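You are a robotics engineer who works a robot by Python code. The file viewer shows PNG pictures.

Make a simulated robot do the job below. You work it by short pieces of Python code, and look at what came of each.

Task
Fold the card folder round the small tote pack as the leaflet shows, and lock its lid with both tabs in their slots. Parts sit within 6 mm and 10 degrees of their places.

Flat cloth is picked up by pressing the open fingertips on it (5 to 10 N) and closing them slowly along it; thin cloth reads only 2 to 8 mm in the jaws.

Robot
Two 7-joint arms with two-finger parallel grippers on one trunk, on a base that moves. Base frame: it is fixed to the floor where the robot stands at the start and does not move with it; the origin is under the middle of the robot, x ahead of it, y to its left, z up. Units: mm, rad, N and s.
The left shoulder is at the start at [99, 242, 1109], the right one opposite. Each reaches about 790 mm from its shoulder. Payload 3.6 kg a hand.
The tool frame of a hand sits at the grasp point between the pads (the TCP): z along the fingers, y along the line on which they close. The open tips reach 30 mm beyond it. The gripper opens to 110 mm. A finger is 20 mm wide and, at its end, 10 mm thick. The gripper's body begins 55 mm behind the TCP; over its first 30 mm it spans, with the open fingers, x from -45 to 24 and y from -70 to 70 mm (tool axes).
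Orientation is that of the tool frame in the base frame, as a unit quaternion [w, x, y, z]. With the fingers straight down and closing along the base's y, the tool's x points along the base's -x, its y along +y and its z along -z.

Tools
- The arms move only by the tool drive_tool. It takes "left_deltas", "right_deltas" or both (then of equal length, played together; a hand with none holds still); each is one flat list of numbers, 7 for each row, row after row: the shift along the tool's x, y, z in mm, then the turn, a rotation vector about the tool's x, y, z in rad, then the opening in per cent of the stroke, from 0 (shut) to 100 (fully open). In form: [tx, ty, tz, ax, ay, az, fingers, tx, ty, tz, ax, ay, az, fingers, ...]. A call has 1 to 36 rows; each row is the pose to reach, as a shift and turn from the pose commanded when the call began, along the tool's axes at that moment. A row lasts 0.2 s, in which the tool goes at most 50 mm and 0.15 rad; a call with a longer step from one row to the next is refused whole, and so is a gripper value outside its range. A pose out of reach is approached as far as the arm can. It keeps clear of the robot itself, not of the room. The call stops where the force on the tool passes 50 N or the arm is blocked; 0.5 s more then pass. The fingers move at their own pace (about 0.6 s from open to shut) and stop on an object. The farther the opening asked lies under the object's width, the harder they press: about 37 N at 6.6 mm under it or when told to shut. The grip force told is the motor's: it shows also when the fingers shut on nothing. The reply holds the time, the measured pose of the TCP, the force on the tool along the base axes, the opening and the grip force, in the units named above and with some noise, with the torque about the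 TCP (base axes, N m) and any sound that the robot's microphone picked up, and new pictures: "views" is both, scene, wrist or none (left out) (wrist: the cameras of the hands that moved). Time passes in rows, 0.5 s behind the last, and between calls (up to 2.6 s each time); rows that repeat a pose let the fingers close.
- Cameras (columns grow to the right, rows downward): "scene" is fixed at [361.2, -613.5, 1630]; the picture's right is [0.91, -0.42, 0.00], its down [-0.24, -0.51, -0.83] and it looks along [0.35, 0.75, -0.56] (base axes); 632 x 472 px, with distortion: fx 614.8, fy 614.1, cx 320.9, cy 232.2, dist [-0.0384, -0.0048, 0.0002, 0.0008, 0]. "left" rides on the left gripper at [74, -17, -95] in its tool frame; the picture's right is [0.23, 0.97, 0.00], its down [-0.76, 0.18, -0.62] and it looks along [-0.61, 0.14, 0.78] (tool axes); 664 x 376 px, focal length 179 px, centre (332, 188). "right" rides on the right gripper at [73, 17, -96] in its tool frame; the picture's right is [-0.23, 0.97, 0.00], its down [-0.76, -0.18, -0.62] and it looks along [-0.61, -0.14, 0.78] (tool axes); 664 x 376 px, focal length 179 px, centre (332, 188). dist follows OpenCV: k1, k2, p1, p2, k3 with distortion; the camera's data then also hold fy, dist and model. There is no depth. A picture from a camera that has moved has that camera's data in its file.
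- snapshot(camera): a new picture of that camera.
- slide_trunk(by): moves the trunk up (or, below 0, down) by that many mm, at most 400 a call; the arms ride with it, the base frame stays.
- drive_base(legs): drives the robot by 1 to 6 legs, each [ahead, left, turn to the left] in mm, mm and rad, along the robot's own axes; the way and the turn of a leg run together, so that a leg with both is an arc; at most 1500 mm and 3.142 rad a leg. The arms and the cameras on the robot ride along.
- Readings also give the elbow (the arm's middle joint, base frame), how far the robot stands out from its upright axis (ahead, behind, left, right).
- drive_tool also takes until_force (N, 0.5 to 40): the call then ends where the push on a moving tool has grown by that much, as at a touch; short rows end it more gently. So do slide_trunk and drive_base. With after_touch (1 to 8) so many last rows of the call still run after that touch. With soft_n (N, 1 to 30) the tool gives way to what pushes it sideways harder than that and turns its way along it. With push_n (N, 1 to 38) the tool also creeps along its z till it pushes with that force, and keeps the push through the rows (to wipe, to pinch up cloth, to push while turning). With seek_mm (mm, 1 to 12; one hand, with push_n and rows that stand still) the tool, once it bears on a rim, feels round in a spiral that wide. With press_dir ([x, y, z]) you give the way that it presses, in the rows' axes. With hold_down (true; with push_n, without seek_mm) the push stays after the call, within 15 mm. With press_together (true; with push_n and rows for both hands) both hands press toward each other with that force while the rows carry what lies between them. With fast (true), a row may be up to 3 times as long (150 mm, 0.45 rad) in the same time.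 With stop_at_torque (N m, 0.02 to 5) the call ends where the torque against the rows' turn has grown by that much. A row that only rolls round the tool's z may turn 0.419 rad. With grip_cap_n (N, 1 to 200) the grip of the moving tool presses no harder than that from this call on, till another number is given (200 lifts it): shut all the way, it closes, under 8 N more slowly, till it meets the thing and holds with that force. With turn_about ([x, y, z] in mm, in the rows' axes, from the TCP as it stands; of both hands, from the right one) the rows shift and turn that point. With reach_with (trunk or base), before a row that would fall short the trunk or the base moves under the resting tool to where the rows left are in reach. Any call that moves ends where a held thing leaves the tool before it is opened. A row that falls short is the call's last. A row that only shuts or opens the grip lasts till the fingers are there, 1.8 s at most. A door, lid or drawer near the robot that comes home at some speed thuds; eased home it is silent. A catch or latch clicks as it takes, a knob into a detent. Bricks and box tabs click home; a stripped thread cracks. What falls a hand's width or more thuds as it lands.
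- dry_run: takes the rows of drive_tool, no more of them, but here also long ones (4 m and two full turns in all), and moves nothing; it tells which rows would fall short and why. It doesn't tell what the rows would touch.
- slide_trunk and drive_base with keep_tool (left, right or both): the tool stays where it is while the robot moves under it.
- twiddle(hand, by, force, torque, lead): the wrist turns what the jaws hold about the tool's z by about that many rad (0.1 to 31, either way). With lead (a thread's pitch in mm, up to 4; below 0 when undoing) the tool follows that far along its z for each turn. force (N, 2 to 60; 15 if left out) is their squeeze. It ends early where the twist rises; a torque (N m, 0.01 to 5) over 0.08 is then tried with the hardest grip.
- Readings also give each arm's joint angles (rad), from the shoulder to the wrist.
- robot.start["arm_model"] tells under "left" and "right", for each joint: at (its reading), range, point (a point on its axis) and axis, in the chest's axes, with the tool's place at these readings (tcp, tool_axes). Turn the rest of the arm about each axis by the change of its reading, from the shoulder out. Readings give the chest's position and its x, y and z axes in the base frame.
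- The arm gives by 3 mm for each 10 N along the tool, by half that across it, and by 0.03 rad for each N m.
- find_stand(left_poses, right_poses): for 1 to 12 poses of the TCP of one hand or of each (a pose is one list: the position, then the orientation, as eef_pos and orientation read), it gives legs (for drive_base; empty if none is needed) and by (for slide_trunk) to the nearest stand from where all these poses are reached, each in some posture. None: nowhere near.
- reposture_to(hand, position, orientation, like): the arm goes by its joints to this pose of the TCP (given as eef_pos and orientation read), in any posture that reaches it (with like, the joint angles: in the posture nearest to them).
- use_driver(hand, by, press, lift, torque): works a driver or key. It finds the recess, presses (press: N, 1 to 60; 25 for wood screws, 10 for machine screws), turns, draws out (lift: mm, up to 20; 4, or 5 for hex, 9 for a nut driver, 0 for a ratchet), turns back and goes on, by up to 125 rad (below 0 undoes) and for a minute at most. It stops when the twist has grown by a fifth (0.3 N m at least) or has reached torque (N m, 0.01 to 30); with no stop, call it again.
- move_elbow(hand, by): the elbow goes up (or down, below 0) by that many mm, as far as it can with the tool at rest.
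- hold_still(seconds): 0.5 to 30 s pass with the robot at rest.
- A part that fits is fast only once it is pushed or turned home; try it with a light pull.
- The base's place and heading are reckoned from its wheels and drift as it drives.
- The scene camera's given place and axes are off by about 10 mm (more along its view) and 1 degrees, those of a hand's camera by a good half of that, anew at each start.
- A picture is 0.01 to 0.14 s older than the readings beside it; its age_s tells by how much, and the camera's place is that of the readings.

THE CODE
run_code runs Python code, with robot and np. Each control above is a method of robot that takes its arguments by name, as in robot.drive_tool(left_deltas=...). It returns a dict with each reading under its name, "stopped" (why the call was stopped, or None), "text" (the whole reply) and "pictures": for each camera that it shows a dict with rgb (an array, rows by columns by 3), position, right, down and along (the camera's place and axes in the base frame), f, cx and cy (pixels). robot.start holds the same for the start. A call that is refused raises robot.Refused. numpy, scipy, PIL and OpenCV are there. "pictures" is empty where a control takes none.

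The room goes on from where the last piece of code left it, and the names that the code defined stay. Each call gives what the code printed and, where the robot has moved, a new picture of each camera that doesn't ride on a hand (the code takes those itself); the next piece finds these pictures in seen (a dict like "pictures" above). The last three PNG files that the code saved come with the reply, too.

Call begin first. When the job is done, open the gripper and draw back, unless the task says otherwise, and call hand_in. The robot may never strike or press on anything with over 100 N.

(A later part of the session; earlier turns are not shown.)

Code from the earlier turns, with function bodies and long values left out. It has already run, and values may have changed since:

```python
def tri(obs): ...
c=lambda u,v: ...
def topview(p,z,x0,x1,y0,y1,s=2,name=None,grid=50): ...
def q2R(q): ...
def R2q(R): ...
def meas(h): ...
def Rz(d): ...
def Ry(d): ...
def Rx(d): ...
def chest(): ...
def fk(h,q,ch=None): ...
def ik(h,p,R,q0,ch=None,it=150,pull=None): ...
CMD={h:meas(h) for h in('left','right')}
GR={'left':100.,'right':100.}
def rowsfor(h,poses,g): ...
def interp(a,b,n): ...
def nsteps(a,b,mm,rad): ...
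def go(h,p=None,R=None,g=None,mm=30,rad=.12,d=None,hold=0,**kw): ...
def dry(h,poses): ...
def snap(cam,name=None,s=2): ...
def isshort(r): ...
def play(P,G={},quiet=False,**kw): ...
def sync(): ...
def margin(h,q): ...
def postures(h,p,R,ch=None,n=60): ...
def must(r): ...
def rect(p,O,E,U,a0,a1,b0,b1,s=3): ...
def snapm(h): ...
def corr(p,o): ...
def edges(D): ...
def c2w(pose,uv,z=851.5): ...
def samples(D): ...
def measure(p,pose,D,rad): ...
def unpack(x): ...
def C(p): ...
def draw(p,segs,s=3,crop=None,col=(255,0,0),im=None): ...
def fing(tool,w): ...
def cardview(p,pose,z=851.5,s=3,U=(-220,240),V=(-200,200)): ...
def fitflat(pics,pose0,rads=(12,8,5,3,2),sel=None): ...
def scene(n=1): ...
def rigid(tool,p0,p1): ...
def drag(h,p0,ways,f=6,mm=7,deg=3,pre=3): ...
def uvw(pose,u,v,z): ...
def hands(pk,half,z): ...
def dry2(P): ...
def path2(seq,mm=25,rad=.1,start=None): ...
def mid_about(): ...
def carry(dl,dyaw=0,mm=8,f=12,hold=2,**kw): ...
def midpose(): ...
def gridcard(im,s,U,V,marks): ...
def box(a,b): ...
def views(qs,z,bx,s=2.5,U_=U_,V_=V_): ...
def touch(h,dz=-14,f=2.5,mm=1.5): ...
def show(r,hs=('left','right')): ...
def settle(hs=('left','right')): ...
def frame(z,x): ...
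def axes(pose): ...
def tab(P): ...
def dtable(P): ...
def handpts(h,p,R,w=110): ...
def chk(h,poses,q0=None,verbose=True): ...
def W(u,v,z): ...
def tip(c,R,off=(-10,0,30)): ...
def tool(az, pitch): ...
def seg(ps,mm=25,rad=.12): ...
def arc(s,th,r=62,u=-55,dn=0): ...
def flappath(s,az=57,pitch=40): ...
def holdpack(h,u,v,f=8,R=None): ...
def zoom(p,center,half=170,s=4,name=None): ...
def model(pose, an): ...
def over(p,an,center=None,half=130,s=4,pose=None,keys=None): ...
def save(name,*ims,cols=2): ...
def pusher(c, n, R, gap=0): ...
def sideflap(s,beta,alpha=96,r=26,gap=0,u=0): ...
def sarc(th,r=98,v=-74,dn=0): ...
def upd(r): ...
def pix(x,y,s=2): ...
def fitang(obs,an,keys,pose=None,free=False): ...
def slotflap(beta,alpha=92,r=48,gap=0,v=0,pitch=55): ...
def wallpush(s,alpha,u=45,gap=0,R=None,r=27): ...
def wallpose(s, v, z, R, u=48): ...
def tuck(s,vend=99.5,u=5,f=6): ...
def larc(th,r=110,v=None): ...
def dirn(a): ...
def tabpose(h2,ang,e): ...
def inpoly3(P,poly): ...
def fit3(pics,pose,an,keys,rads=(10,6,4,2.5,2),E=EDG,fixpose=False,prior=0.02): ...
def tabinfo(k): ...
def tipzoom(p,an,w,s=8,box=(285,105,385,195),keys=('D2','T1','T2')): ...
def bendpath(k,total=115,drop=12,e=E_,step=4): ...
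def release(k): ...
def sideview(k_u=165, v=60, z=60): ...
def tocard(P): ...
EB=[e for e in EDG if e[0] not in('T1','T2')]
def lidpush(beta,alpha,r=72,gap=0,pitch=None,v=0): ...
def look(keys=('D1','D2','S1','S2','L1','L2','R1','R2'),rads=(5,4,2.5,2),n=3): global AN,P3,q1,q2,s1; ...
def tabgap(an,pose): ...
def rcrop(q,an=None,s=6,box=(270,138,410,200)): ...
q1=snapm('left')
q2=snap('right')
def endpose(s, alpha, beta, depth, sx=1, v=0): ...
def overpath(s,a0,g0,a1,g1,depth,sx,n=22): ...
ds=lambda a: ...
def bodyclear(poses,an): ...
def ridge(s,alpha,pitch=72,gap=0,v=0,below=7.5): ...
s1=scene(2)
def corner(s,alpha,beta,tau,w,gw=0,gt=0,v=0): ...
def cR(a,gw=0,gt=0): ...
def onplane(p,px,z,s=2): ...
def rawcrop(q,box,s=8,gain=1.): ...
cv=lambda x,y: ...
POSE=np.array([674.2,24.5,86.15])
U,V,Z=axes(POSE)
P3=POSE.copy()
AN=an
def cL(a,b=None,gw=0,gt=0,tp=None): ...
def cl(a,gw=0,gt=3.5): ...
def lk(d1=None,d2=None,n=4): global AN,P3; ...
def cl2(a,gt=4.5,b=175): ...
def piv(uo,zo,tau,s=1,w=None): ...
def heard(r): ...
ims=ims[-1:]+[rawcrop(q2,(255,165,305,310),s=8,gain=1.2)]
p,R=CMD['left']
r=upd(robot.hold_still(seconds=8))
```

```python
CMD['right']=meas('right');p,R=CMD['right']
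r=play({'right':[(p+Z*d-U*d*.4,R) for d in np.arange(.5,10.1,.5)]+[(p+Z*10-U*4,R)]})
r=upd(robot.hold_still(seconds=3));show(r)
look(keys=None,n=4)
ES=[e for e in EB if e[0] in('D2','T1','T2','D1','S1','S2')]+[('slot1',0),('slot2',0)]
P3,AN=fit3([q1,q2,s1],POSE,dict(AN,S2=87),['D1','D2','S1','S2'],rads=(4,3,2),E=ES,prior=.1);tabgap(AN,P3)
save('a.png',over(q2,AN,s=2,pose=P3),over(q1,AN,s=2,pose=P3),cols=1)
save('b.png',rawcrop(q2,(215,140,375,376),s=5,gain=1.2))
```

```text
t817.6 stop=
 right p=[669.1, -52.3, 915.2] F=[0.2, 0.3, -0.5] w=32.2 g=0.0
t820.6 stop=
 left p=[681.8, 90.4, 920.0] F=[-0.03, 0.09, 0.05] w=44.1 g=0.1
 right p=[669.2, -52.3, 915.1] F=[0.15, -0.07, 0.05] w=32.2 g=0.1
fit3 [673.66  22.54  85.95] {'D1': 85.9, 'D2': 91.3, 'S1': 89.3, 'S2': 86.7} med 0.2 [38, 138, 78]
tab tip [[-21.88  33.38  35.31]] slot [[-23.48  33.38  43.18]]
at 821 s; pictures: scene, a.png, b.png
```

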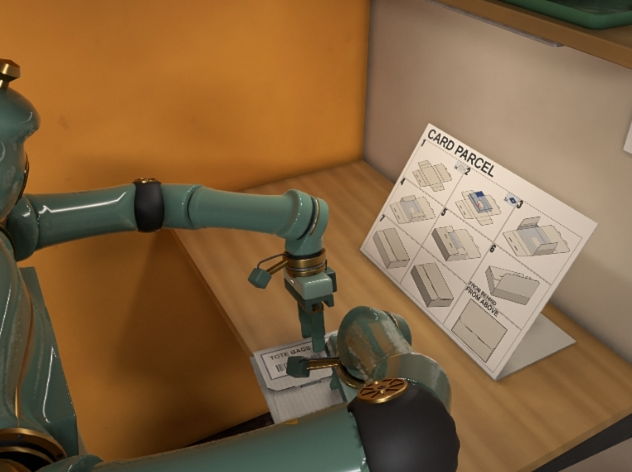

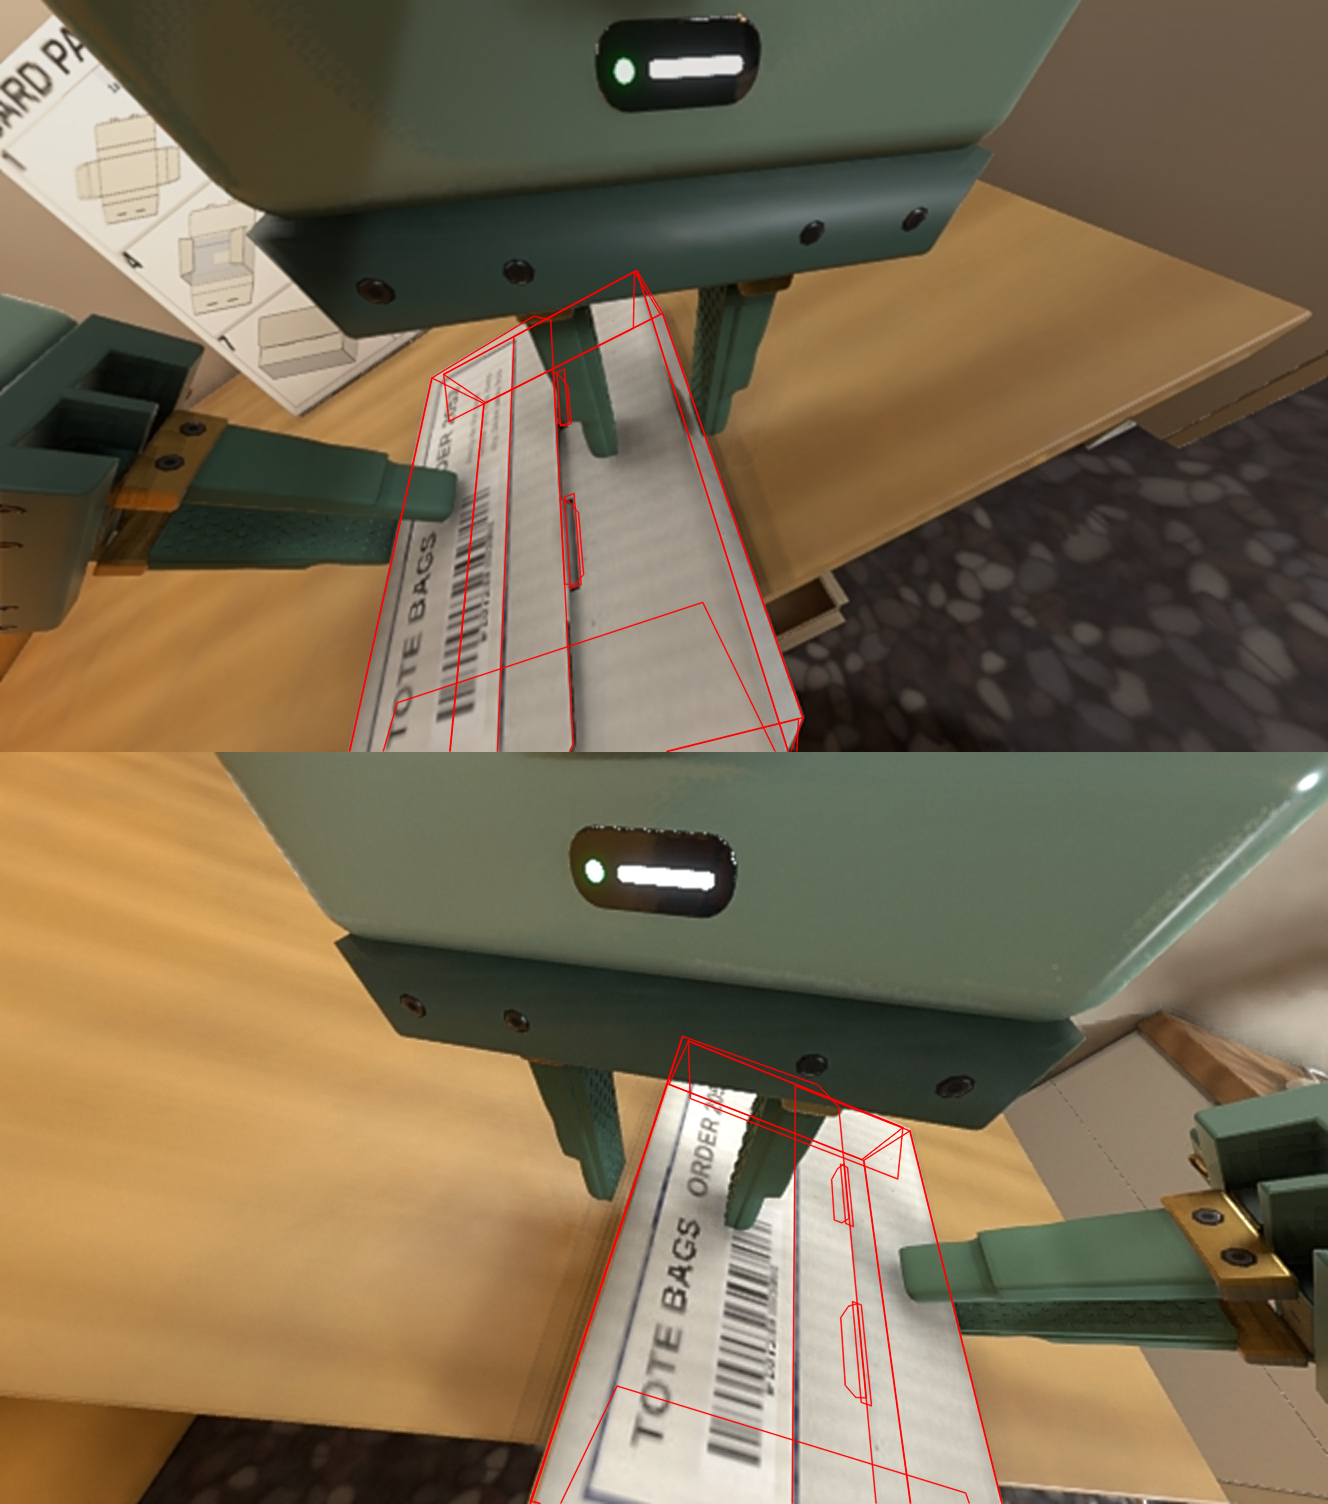

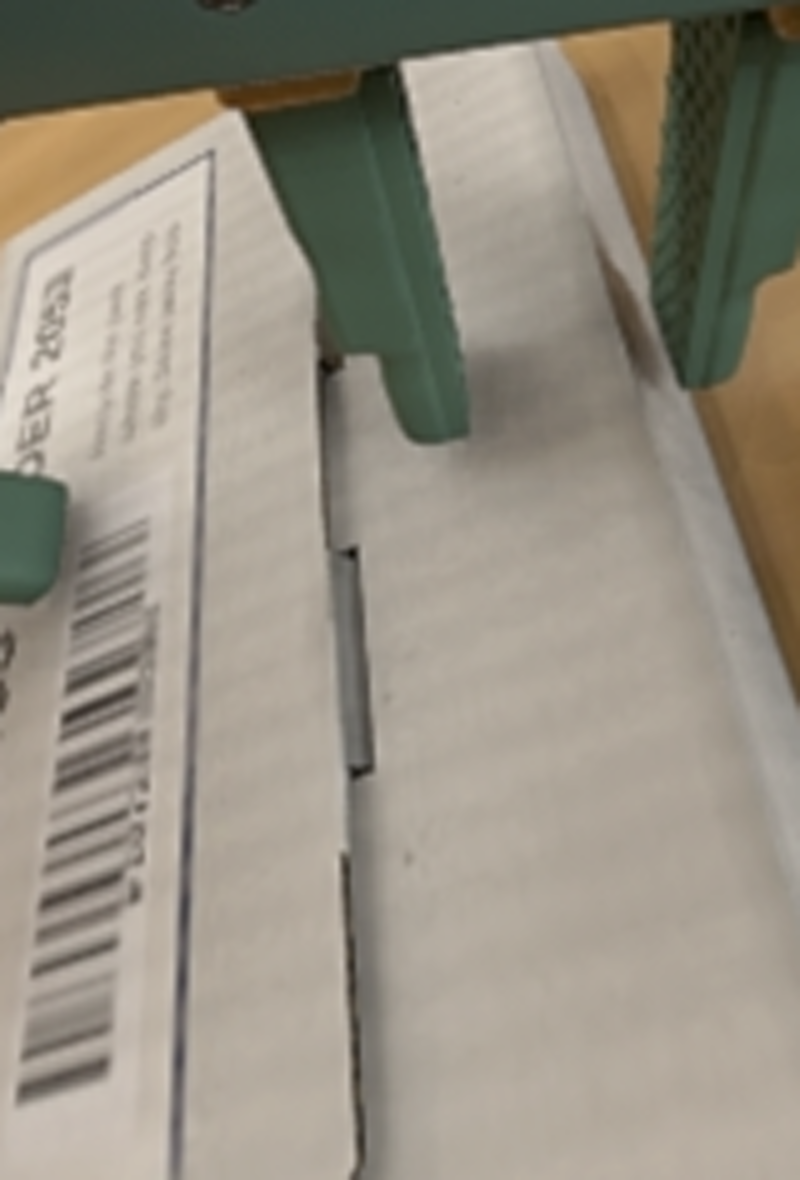

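```python
settle();POSE=P3.copy();U,V,Z=axes(POSE)
pl_,Rl_=CMD['left'];pr_,Rr_=CMD['right']
nL=(W(135,30,125),frame(-U*.5-Z*.87,V));nR=(W(-135,30,125),frame(U*.5-Z*.87,V))
a=seg([CMD['left'],(pl_+25*Z+10*U,Rl_)],mm=6)+interp((pl_+25*Z+10*U,Rl_),nL,8)
b=seg([CMD['right'],(pr_+25*Z-10*U,Rr_)],mm=6)+interp((pr_+25*Z-10*U,Rr_),nR,8)
r=play({'left':a,'right':b},{'left':[GR['left']]*7+[100],'right':[GR['right']]*7+[100]});settle()
look(keys=None,n=4)
EA=list(dict.fromkeys(EB+[('slot1',0),('slot2',0),('D1',3)]))
P3,AN=fit3([q1,q2,s1],POSE,AN,['D1','D2','S1','S2','L1','R1'],rads=(4,3,2),E=EA,prior=.1);tabgap(AN,P3)
save('a.png',over(q2,AN,center=W(0,0,20),half=120,s=4,pose=P3),over(q1,AN,center=W(0,0,20),half=120,s=4,pose=P3),zoom(q2,W(0,0,20),120),zoom(q1,W(0,0,20),120))
save('b.png',zoom(s1,W(0,0,20),110,s=5))
```

```text
t824.3 stop=
 left p=[651.7, 161.3, 975.1] F=[0.1, 0.2, -0.2] w=109.7 g=0.0
 right p=[633.2, -110.2, 976.8] F=[-0.6, -0.4, 0.2] w=109.8 g=0.0
fit3 [673.98  22.43  85.88] {'D1': 86.0, 'D2': 91.2, 'S1': 88.0, 'S2': 87.1, 'L1': 79.0, 'R1': 84.1} med 0.27 [153, 281, 129]
tab tip [[-20.12  32.6   35.32]] slot [[-22.58  32.6   43.99]]
at 825 s; pictures: scene, a.png, b.png
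```

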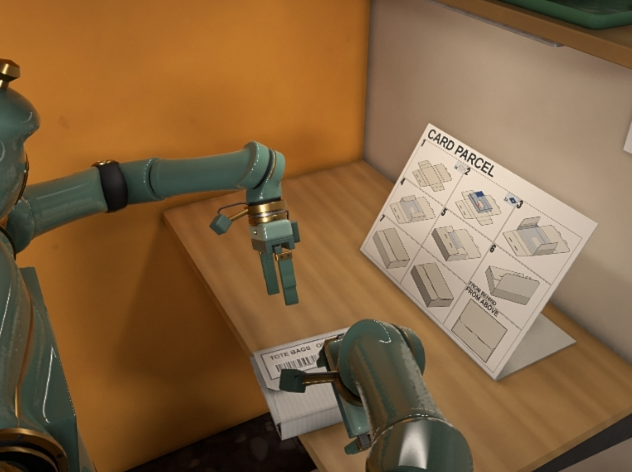

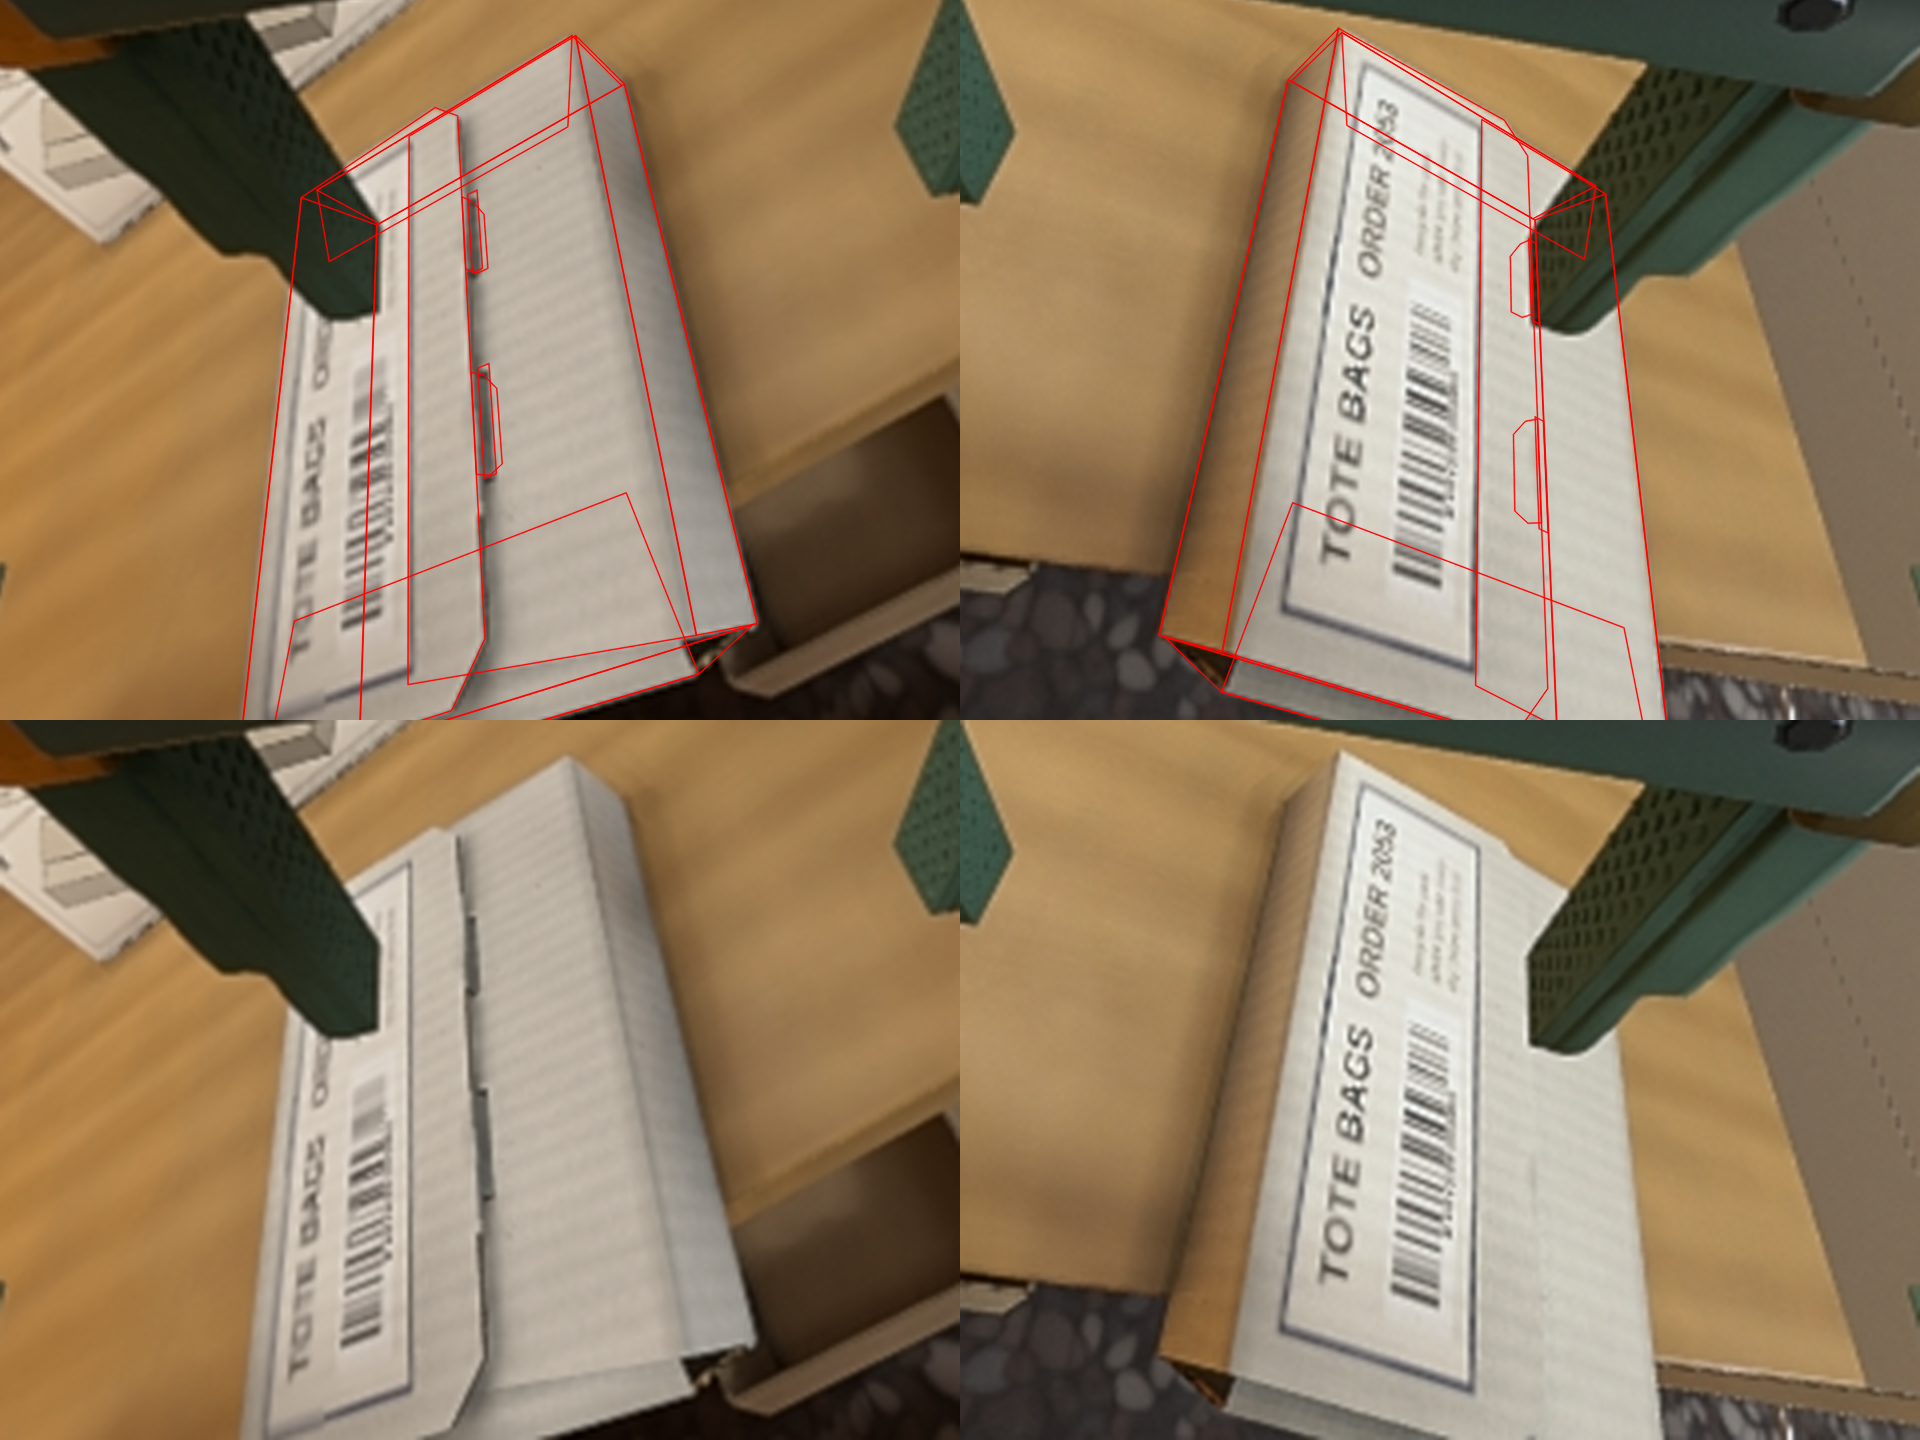

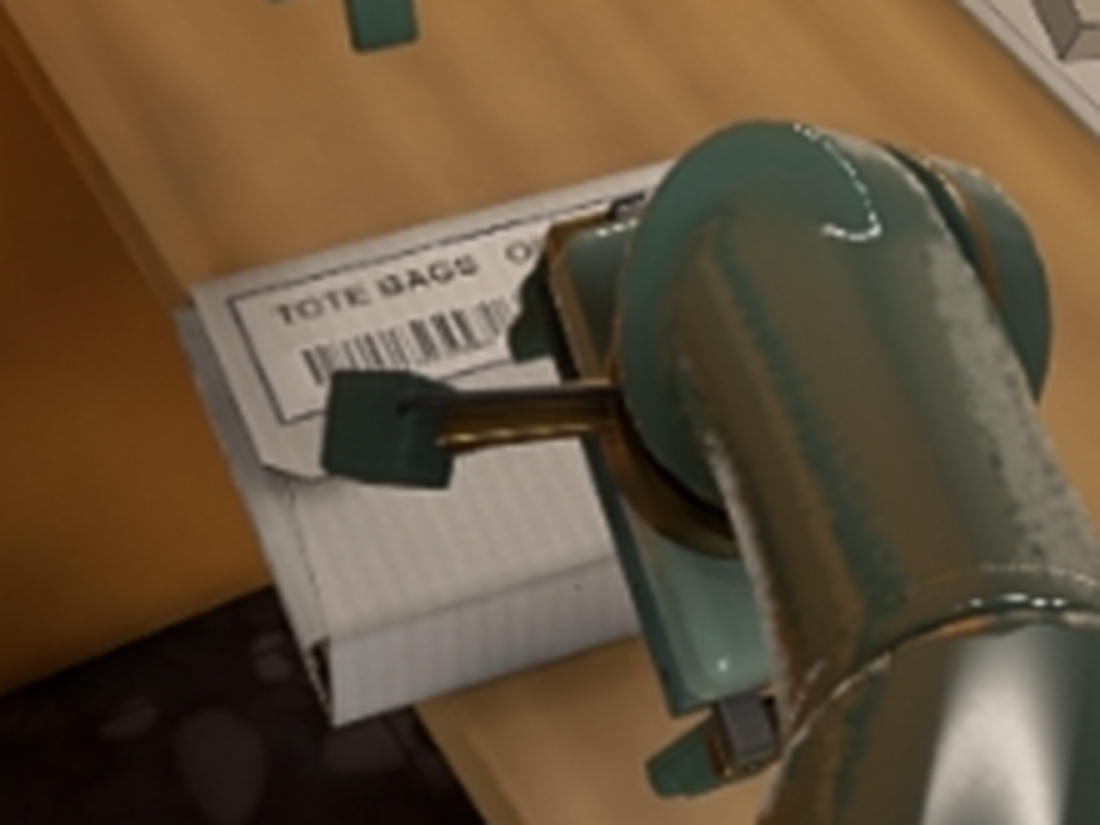

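```python
POSE=P3.copy();U,V,Z=axes(POSE)
RA=tool(0,68)
a0=tip(W(-8,0,58),RA,off=(10,0,30));a1=tip(W(-8,0,42),RA,off=(10,0,30))
pa=seg([CMD['right'],(a0[0]+60*Z-40*U,RA),a0],mm=15)
chk('right',pa+[a1])
RN=tool(180,60);RF=tool(-172,60)
far=[wallpose(-1,135,100,RF,25),wallpose(-1,125,24,RF,10),wallpose(-1,99,24,RF,10)]
near=[wallpose(1,135,100,RN,25),wallpose(1,125,24,RN,10),wallpose(1,99,24,RN,10)]
chk('left',seg([CMD['left'],(W(110,0,150),RF)]+far));chk('left',seg([CMD['left'],(W(110,0,150),RN)]+near))
play({'right':pa+[pa[-1]]},{'right':0},quiet=True);settle(['right'])
r=play({'right':seg([CMD['right'],a1],mm=1)},until_force=2.5)
print(tocard(meas('right')[0]+meas('right')[1]@np.array([10,0,30.])))
r=play({'right':[CMD['right']]*8},push_n=6,hold_down=True,press_dir=[float(x) for x in CMD['right'][1].T@(-Z)])
print(tocard(meas('right')[0]+meas('right')[1]@np.array([10,0,30.])))
look(keys=None)
save('a.png',zoom(q2,W(0,0,20),120),zoom(q1,W(0,0,20),120))
```

```text
right err 0.3 margin 0.43 clear arm/hand/wall [126. 108. 629.] q [ 1.81  0.32 -1.86  1.56  2.04 -1.09  0.04] elbow [ 563. -318. 1173.]
left err 0.2 margin 0.36 clear arm/hand/wall [ 95.  67. 175.] q [ 1.28  0.08 -0.79  0.85  1.74 -1.78 -0.5 ] elbow [ 508.  238. 1039.]
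left err 0.2 margin 0.31 clear arm/hand/wall [ 97.  69. 175.] q [ 0.88  0.51 -0.83  2.01  1.87 -1.93  0.04] elbow [408. 361. 957.]
t833.5 stop=
 right p=[676.1, 11.6, 924.1] F=[-1.6, -0.4, 2.7] w=0.2 g=28.9
 !! heard: click, click
[[-8.45 -2.76 42.55]]
t835.3 stop=
 right p=[676.3, 11.8, 924.3] F=[0.54, -1.41, 4.72] w=0.2 g=28.8
 !! right_still pressing with: 6
[[-8.27 -2.99 42.75]]
at 835 s; pictures: scene, a.png
```

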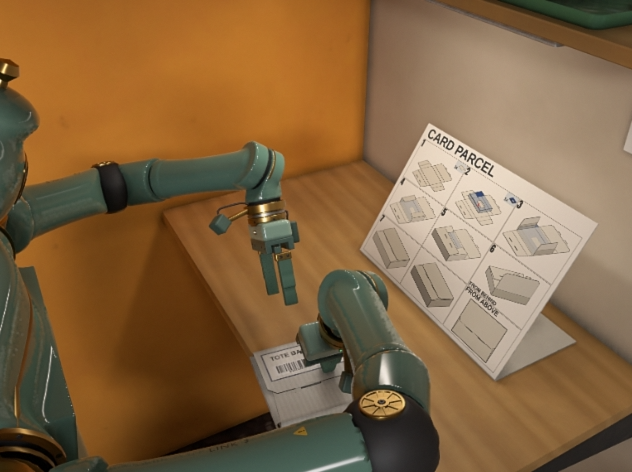

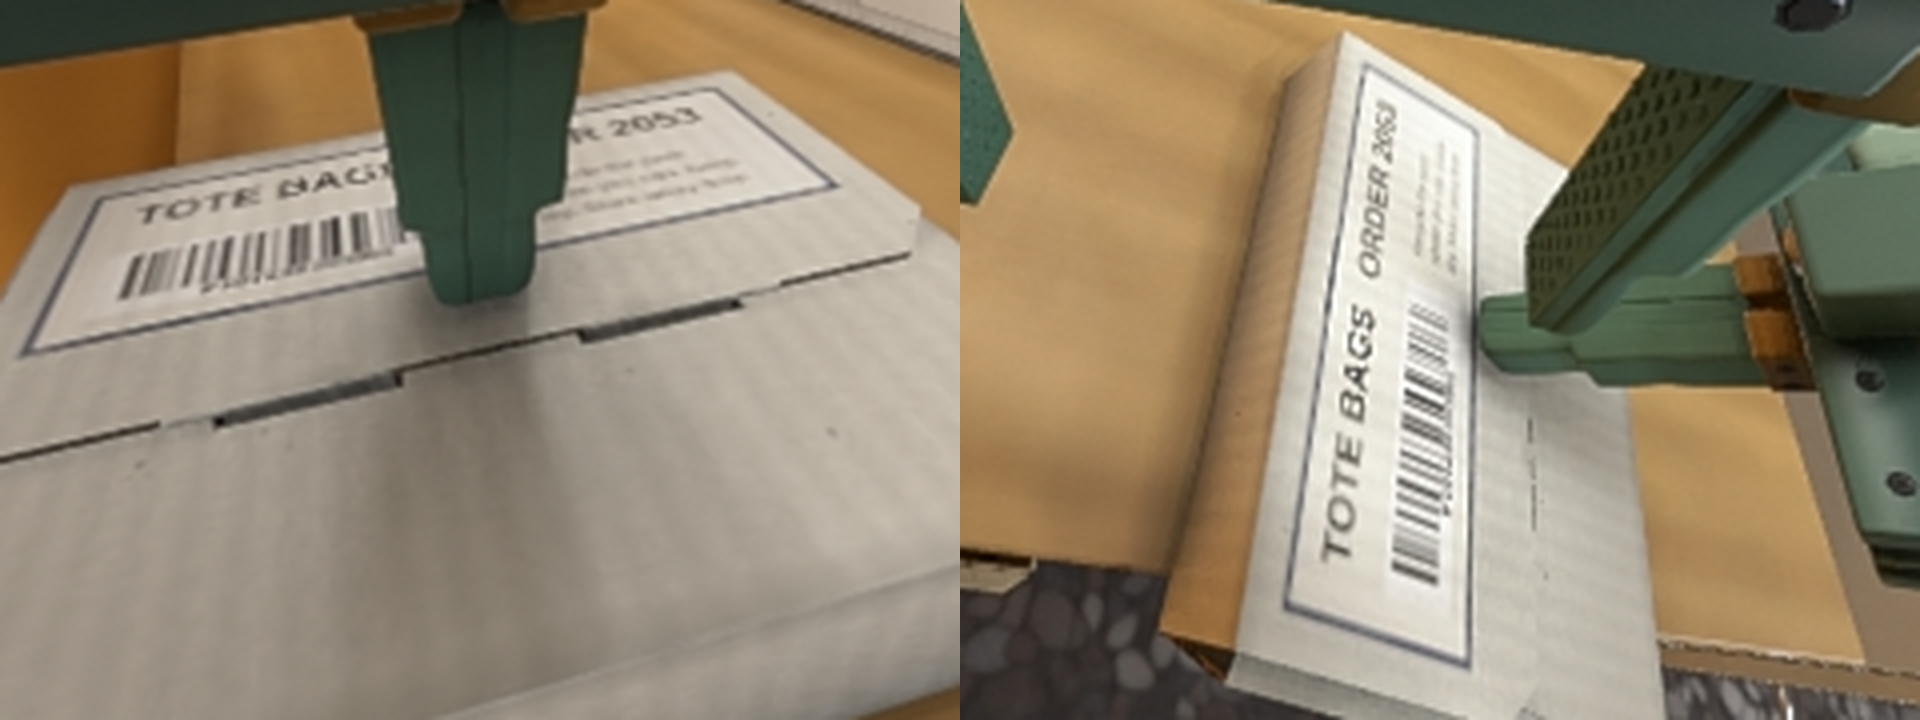

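```python
settle(['left'])
pn=seg([CMD['left'],(W(130,90,140),RN),wallpose(1,135,90,RN,25)],mm=18)
play({'left':pn+[pn[-1]]},{'left':0},quiet=True);settle(['left'])
r=play({'left':seg([CMD['left'],wallpose(1,122,26,RN,5)],mm=6)},until_force=4)
look(keys=None);ia=zoom(q1,W(0,99,20),110,s=4);ib=zoom(s1,W(0,0,20),110,s=4)
e=wallpose(1,98.5,26,RN,5)
r=play({'left':seg([CMD['left'],e],mm=1.5)+[e]*3},until_force=4)
print(tocard(meas('left')[0]),tocard(e[0]))
r=upd(robot.hold_still(seconds=1));show(r)
look(keys=None)
save('a.png',ia,ib,zoom(q1,W(0,99,20),110,s=4),zoom(s1,W(0,0,20),110,s=4))
```

```text
t844.2 stop=
 left p=[541.8, 53.9, 901.3] F=[0.5, 0.3, 1.0] w=0.0 g=26.9
 !! right_still pressing with: 6
t848.1 stop=
 left p=[565.8, 52.1, 901.8] F=[-1.44, 0.77, 0.68] w=0.0 g=26.9
 !! right_still pressing with: 6
[[ 21.82 110.03  51.8 ]] [[ 20.   108.5   51.98]]
t849.1 stop=
 left p=[565.8, 51.9, 901.7] F=[-0.7, 0.1, 0.34] w=0.0 g=27.0
 right p=[675.8, 13.1, 924.0] F=[-0.22, -0.29, 5.44] w=0.2 g=29.0
 !! right_still pressing with: 6
at 849 s; pictures: scene, a.png
```

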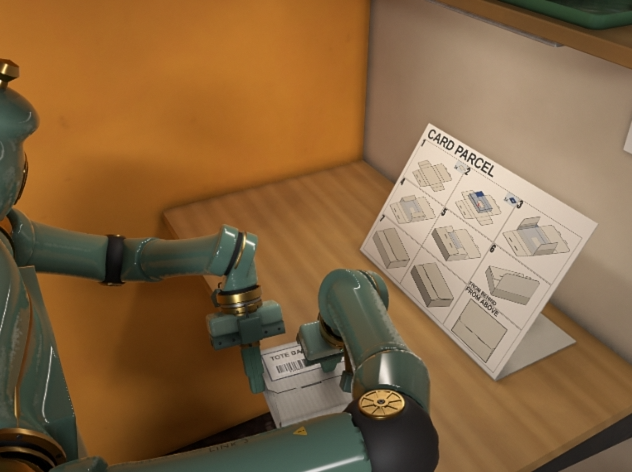

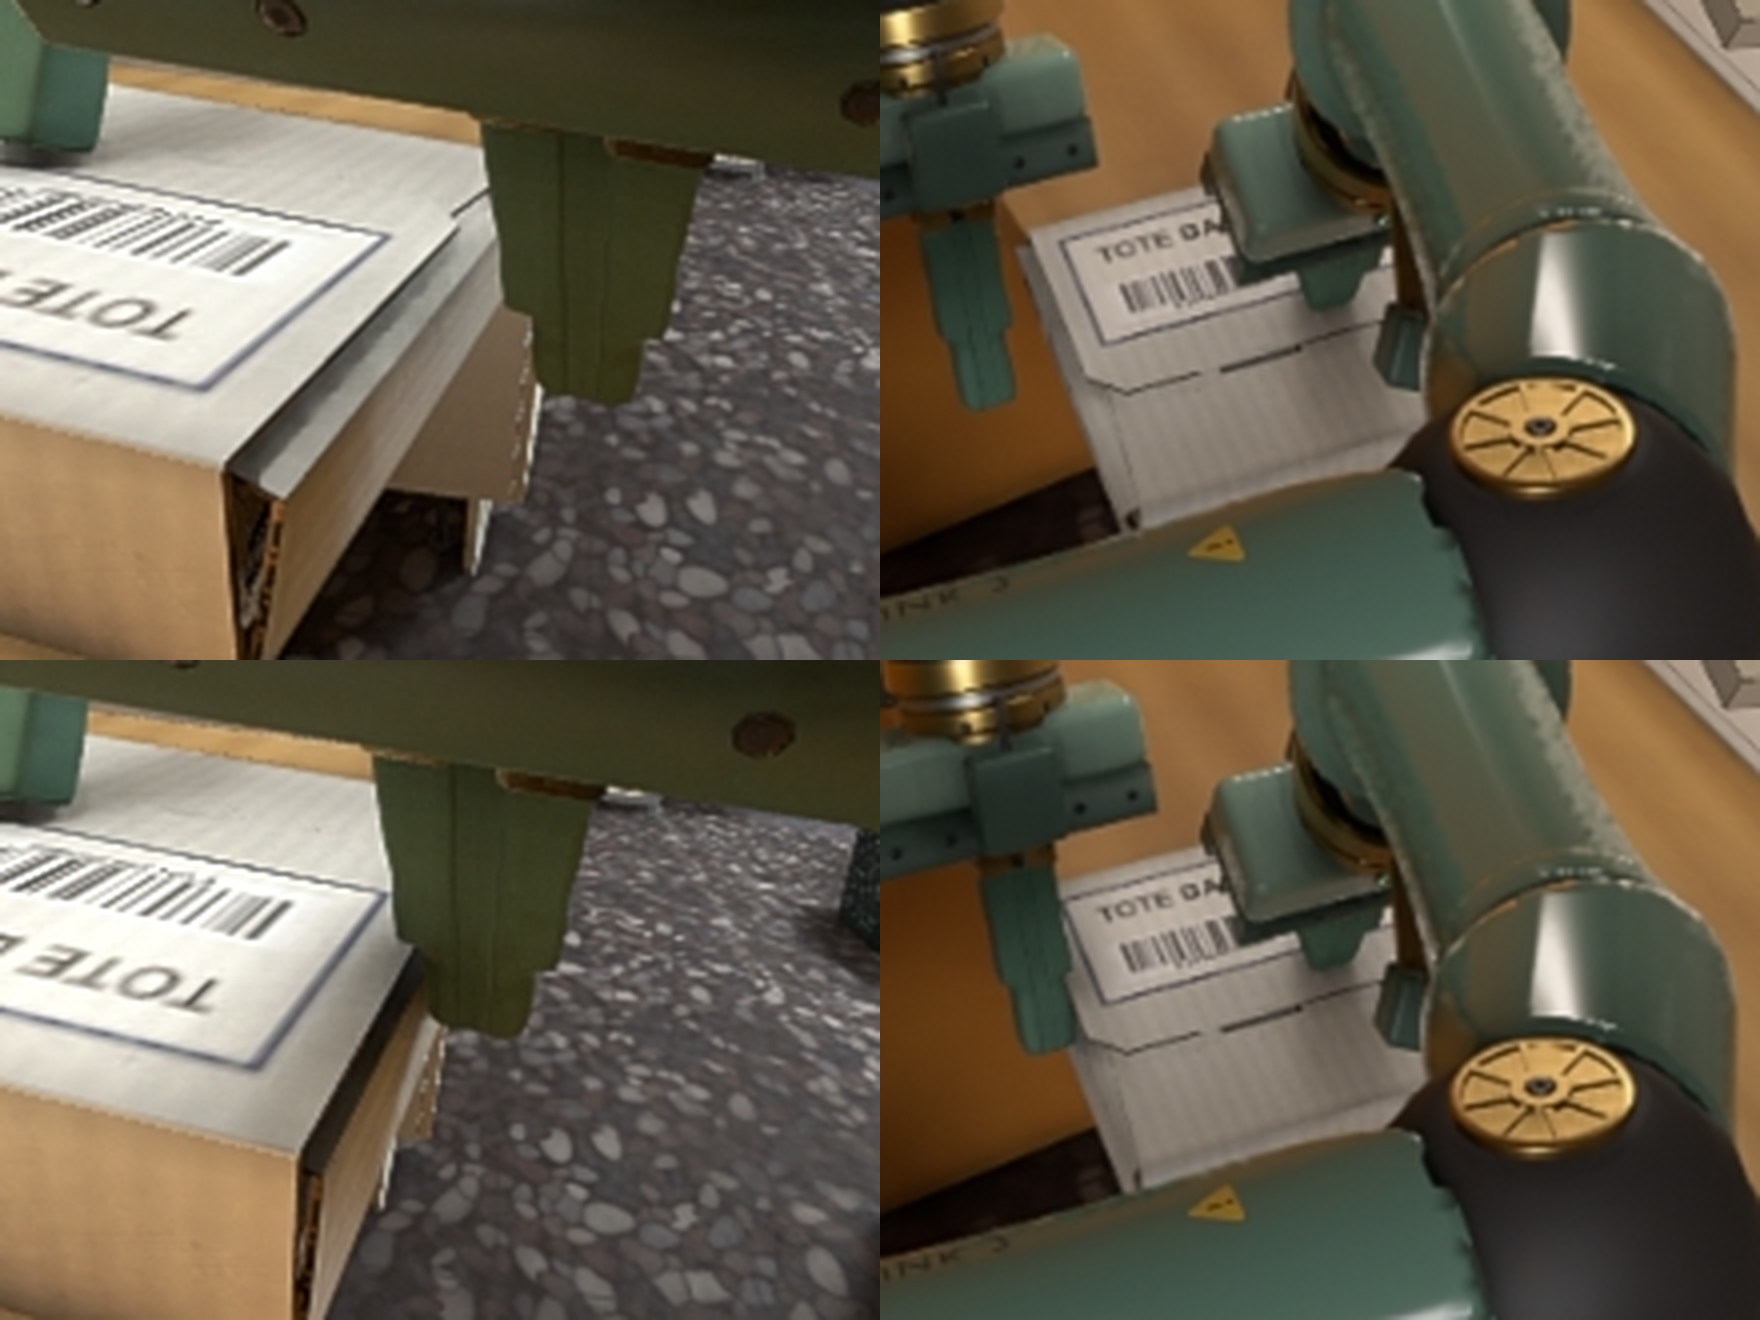

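```python
b=wallpose(1,118,26,RN,5)
r=play({'left':seg([CMD['left'],b],mm=2)+[b]},quiet=True)
look(keys=None);ia=zoom(q1,W(40,99,20),110,s=4)
RN2=tool(205,55)
b2=wallpose(1,112,28,RN2,5);e=wallpose(1,96.5,28,RN2,5)
path=seg([CMD['left'],b2],mm=5,rad=.08)
chk('left',path+[e])
r=play({'left':path+[b2]},until_force=4)
r=play({'left':seg([CMD['left'],e],mm=1.2)+[e]*3},until_force=3)
print(tocard(meas('left')[0]),tocard(e[0]))
r=upd(robot.hold_still(seconds=1));show(r)
look(keys=None);ib=zoom(q1,W(40,99,20),110,s=4)
r=play({'left':seg([CMD['left'],b2],mm=1.5)+[b2]},quiet=True);print(heard(r))
r=play({'left':seg([CMD['left'],b],mm=5,rad=.08)+[b]},quiet=True)
look(keys=None)
save('a.png',ia,ib,zoom(q1,W(40,99,20),110,s=4),zoom(s1,W(0,0,20),110,s=4))
```

```text
left err 0.0 margin 0.25 clear arm/hand/wall [104.  80. 217.] q [ 0.73  0.55 -0.78  2.21  1.53 -1.76  0.42] elbow [373. 370. 936.]
t853.0 stop=
 left p=[543.8, 56.5, 902.8] F=[-0.2, -0.4, 0.3] w=0.0 g=26.9
 !! right_still pressing with: 6
t856.4 stop=
 left p=[557.5, 54.0, 901.6] F=[-1.14, -0.97, -0.95] w=0.0 g=27.6
 !! right_still pressing with: 6
[[ 23.12 118.44  51.6 ]] [[ 20.6  116.3   52.57]]
t857.4 stop=
 left p=[557.6, 54.1, 901.7] F=[-0.99, -0.72, -0.69] w=0.0 g=27.1
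 right p=[676.0, 13.2, 924.0] F=[-0.01, 0.2, 5.65] w=0.2 g=28.8
 !! right_still pressing with: 6
[]
at 862 s; pictures: scene, a.png
```

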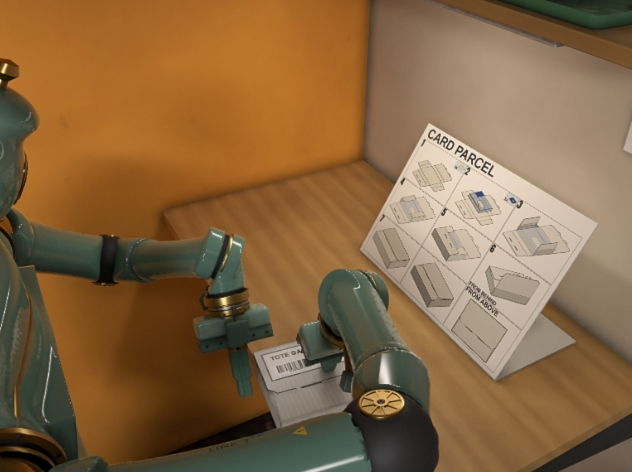

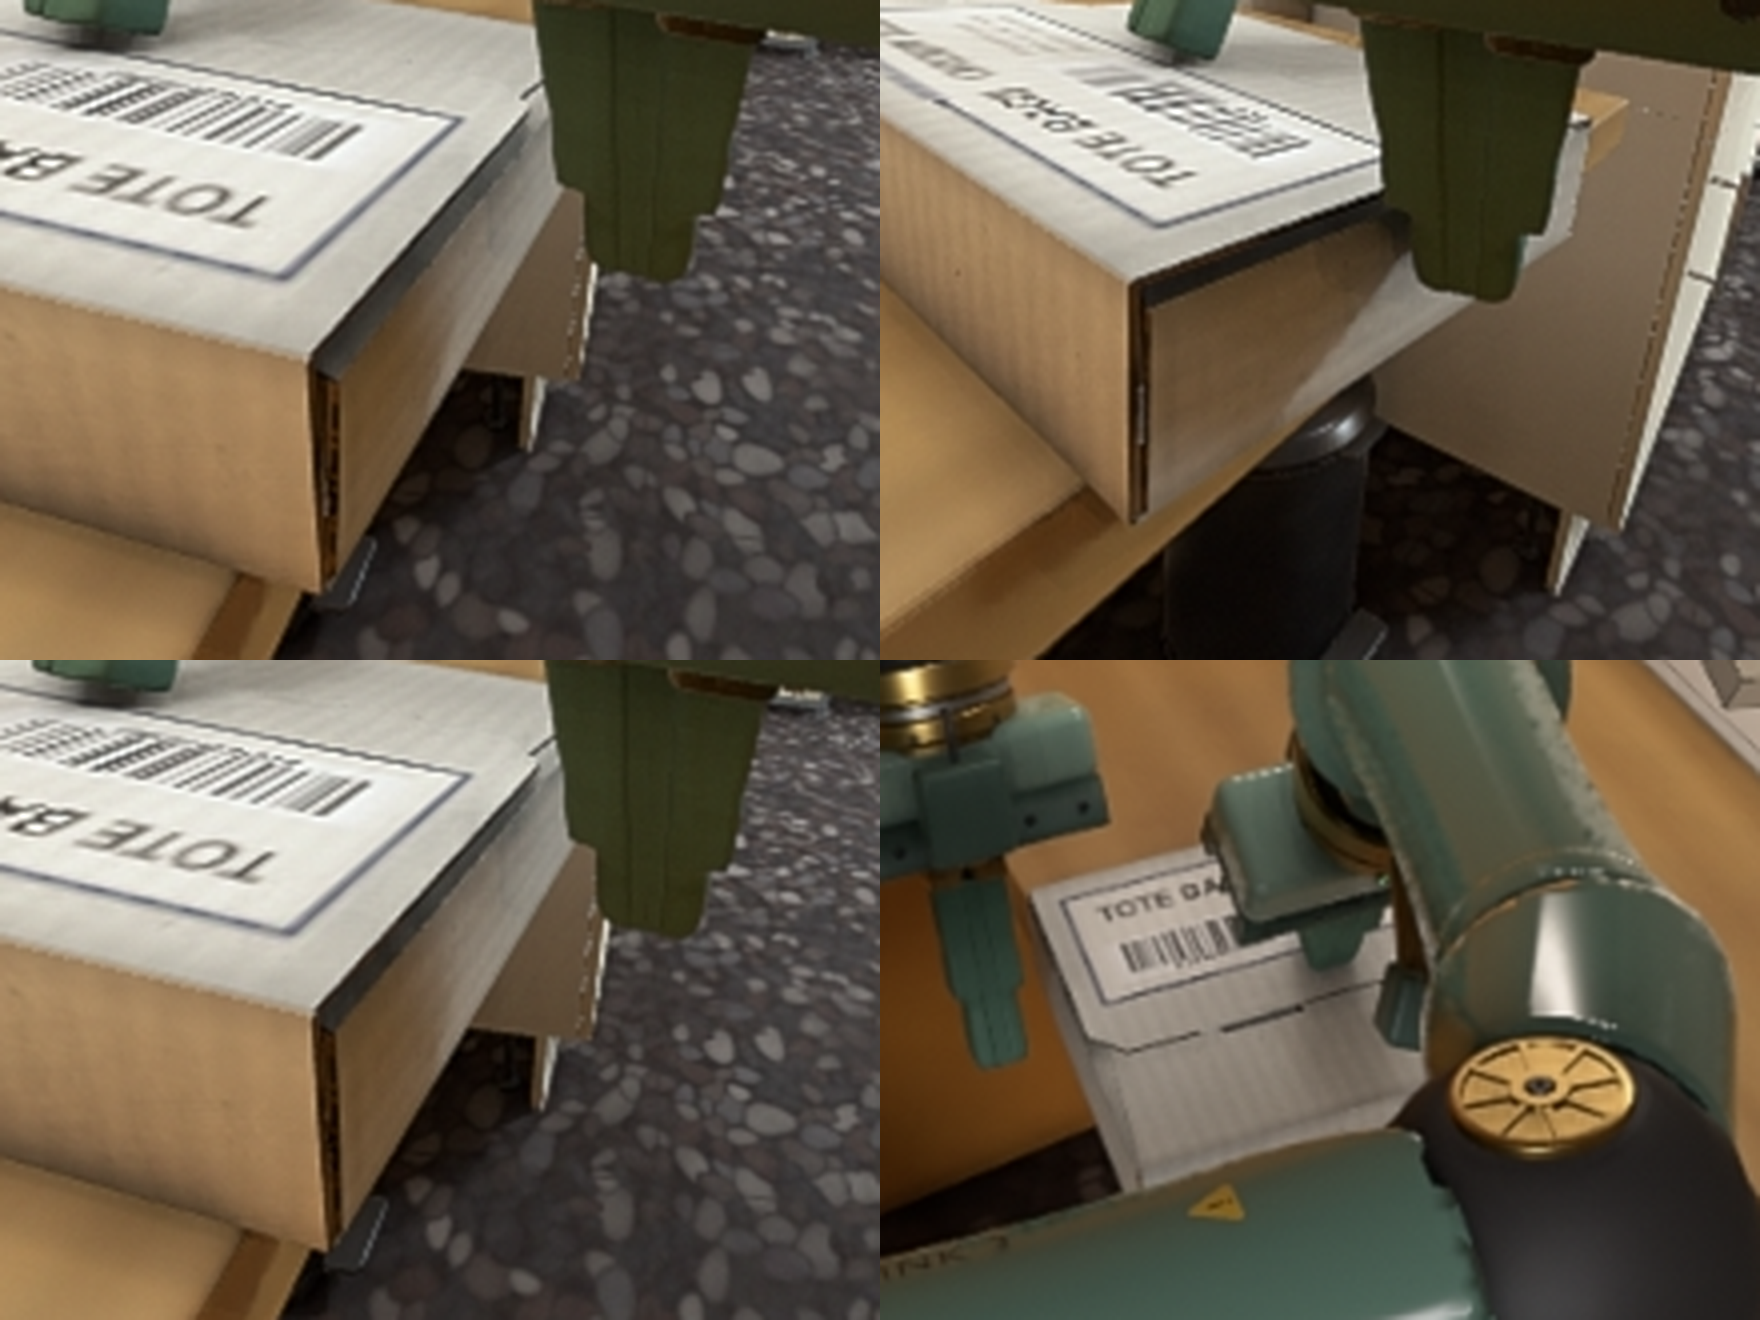

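```python
for az in (180,170,160):
    RF=tool(az,58)
    pf=seg([CMD['left'],(W(60,130,130),RN),(W(130,0,150),RF),wallpose(-1,130,100,RF,40),wallpose(-1,118,28,RF,10)],mm=18)
    print(az,len(pf));chk('left',pf+[wallpose(-1,96,28,RF,10)])
    if len(pf)<=36: dry('left',pf)
    else: dry('left',pf[1::2]+[pf[-1]])
```

```text
180 28
left err 2.8 margin 0.16 clear arm/hand/wall [ 97.  67. 191.] q [ 1.31  0.05 -0.75  0.74  1.81 -1.85 -0.66] elbow [ 513.  228. 1049.]
every row is in reach
170 29
left err 26.3 margin 0.18 clear arm/hand/wall [ 97.  67. 191.] q [ 1.43 -0.22  0.15  0.3   1.02 -2.02 -1.03] elbow [ 524.  171. 1095.]
left hand would fall short: row 23, 24, 25, 26, 27, 28, 29 (row 23: the arm is stretched; short by 8.0 mm and 0.0 rad; the last pose is in reach with the trunk moved by -150.0 mm; with reach_with the robot looks for a place from which the rows are in reach)
160 29
left err 47.8 margin 0.03 clear arm/hand/wall [ 97.  67. 191.] q [ 1.55 -0.19  0.09  0.06  1.01 -1.92 -1.26] elbow [ 530.  178. 1131.]
left hand would fall short: row 22, 23, 24, 25, 26, 27, 28, 29 (row 22: the arm is stretched; short by 16.0 mm and 0.0 rad; the last pose is in reach with the trunk moved by -100.0 mm; with reach_with the robot looks for a place from which the rows are in reach)
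at 862 s; pictures: scene
```

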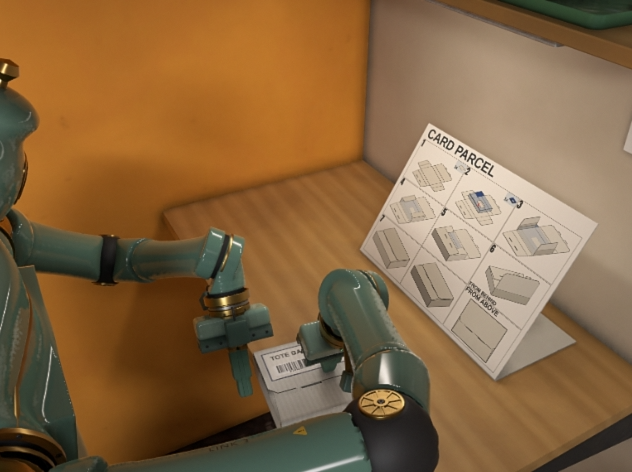

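```python
RF=tool(181,58)
pf=seg([CMD['left'],(W(60,130,130),RN),(W(130,0,150),RF),wallpose(-1,120,90,RF,45)],mm=18)
play({'left':pf+[pf[-1]]},quiet=True);settle(['left'])
b=wallpose(-1,116,26,RF,15)
r=play({'left':seg([CMD['left'],b],mm=5)+[b]},until_force=4)
look(keys=None);ia=zoom(q1,W(40,-99,20),110,s=4)
e=wallpose(-1,97.5,26,RF,15)
r=play({'left':seg([CMD['left'],e],mm=1.2)+[e]*3},until_force=2.5)
print(tocard(meas('left')[0]),tocard(e[0]))
r=upd(robot.hold_still(seconds=1));show(r)
look(keys=None);ib=zoom(q1,W(40,-99,20),110,s=4)
r=play({'left':seg([CMD['left'],b],mm=1.5)+[b]})
look(keys=None)
save('a.png',ia,ib,zoom(q1,W(40,-99,20),110,s=4),zoom(q2,W(0,0,30),150,s=3))
```

```text
t870.8 stop=
 left p=[799.6, 46.7, 902.9] F=[0.9, -0.4, -0.1] w=0.0 g=27.5
 !! right_still pressing with: 6
t874.4 stop=stopped in row 15 (left hand): the force on the tool changed by as much as 
 left p=[785.0, 47.5, 902.5] F=[0.3, 0.2, -0.2] w=0.0 g=26.6
 !! right_still pressing with: 6
[[  32.98 -108.94   52.5 ]] [[  30.9  -107.37   51.44]]
t875.4 stop=
 left p=[785.1, 47.1, 902.8] F=[0.13, 0.01, -0.04] w=0.0 g=27.4
 right p=[676.0, 13.4, 923.4] F=[-0.56, -0.14, 5.5] w=0.2 g=28.9
 !! right_still pressing with: 6
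t878.4 stop=
 left p=[801.1, 45.2, 899.9] F=[0.2, -0.3, -0.6] w=0.0 g=27.4
 !! right_still pressing with: 6
at 878 s; pictures: scene, a.png
```

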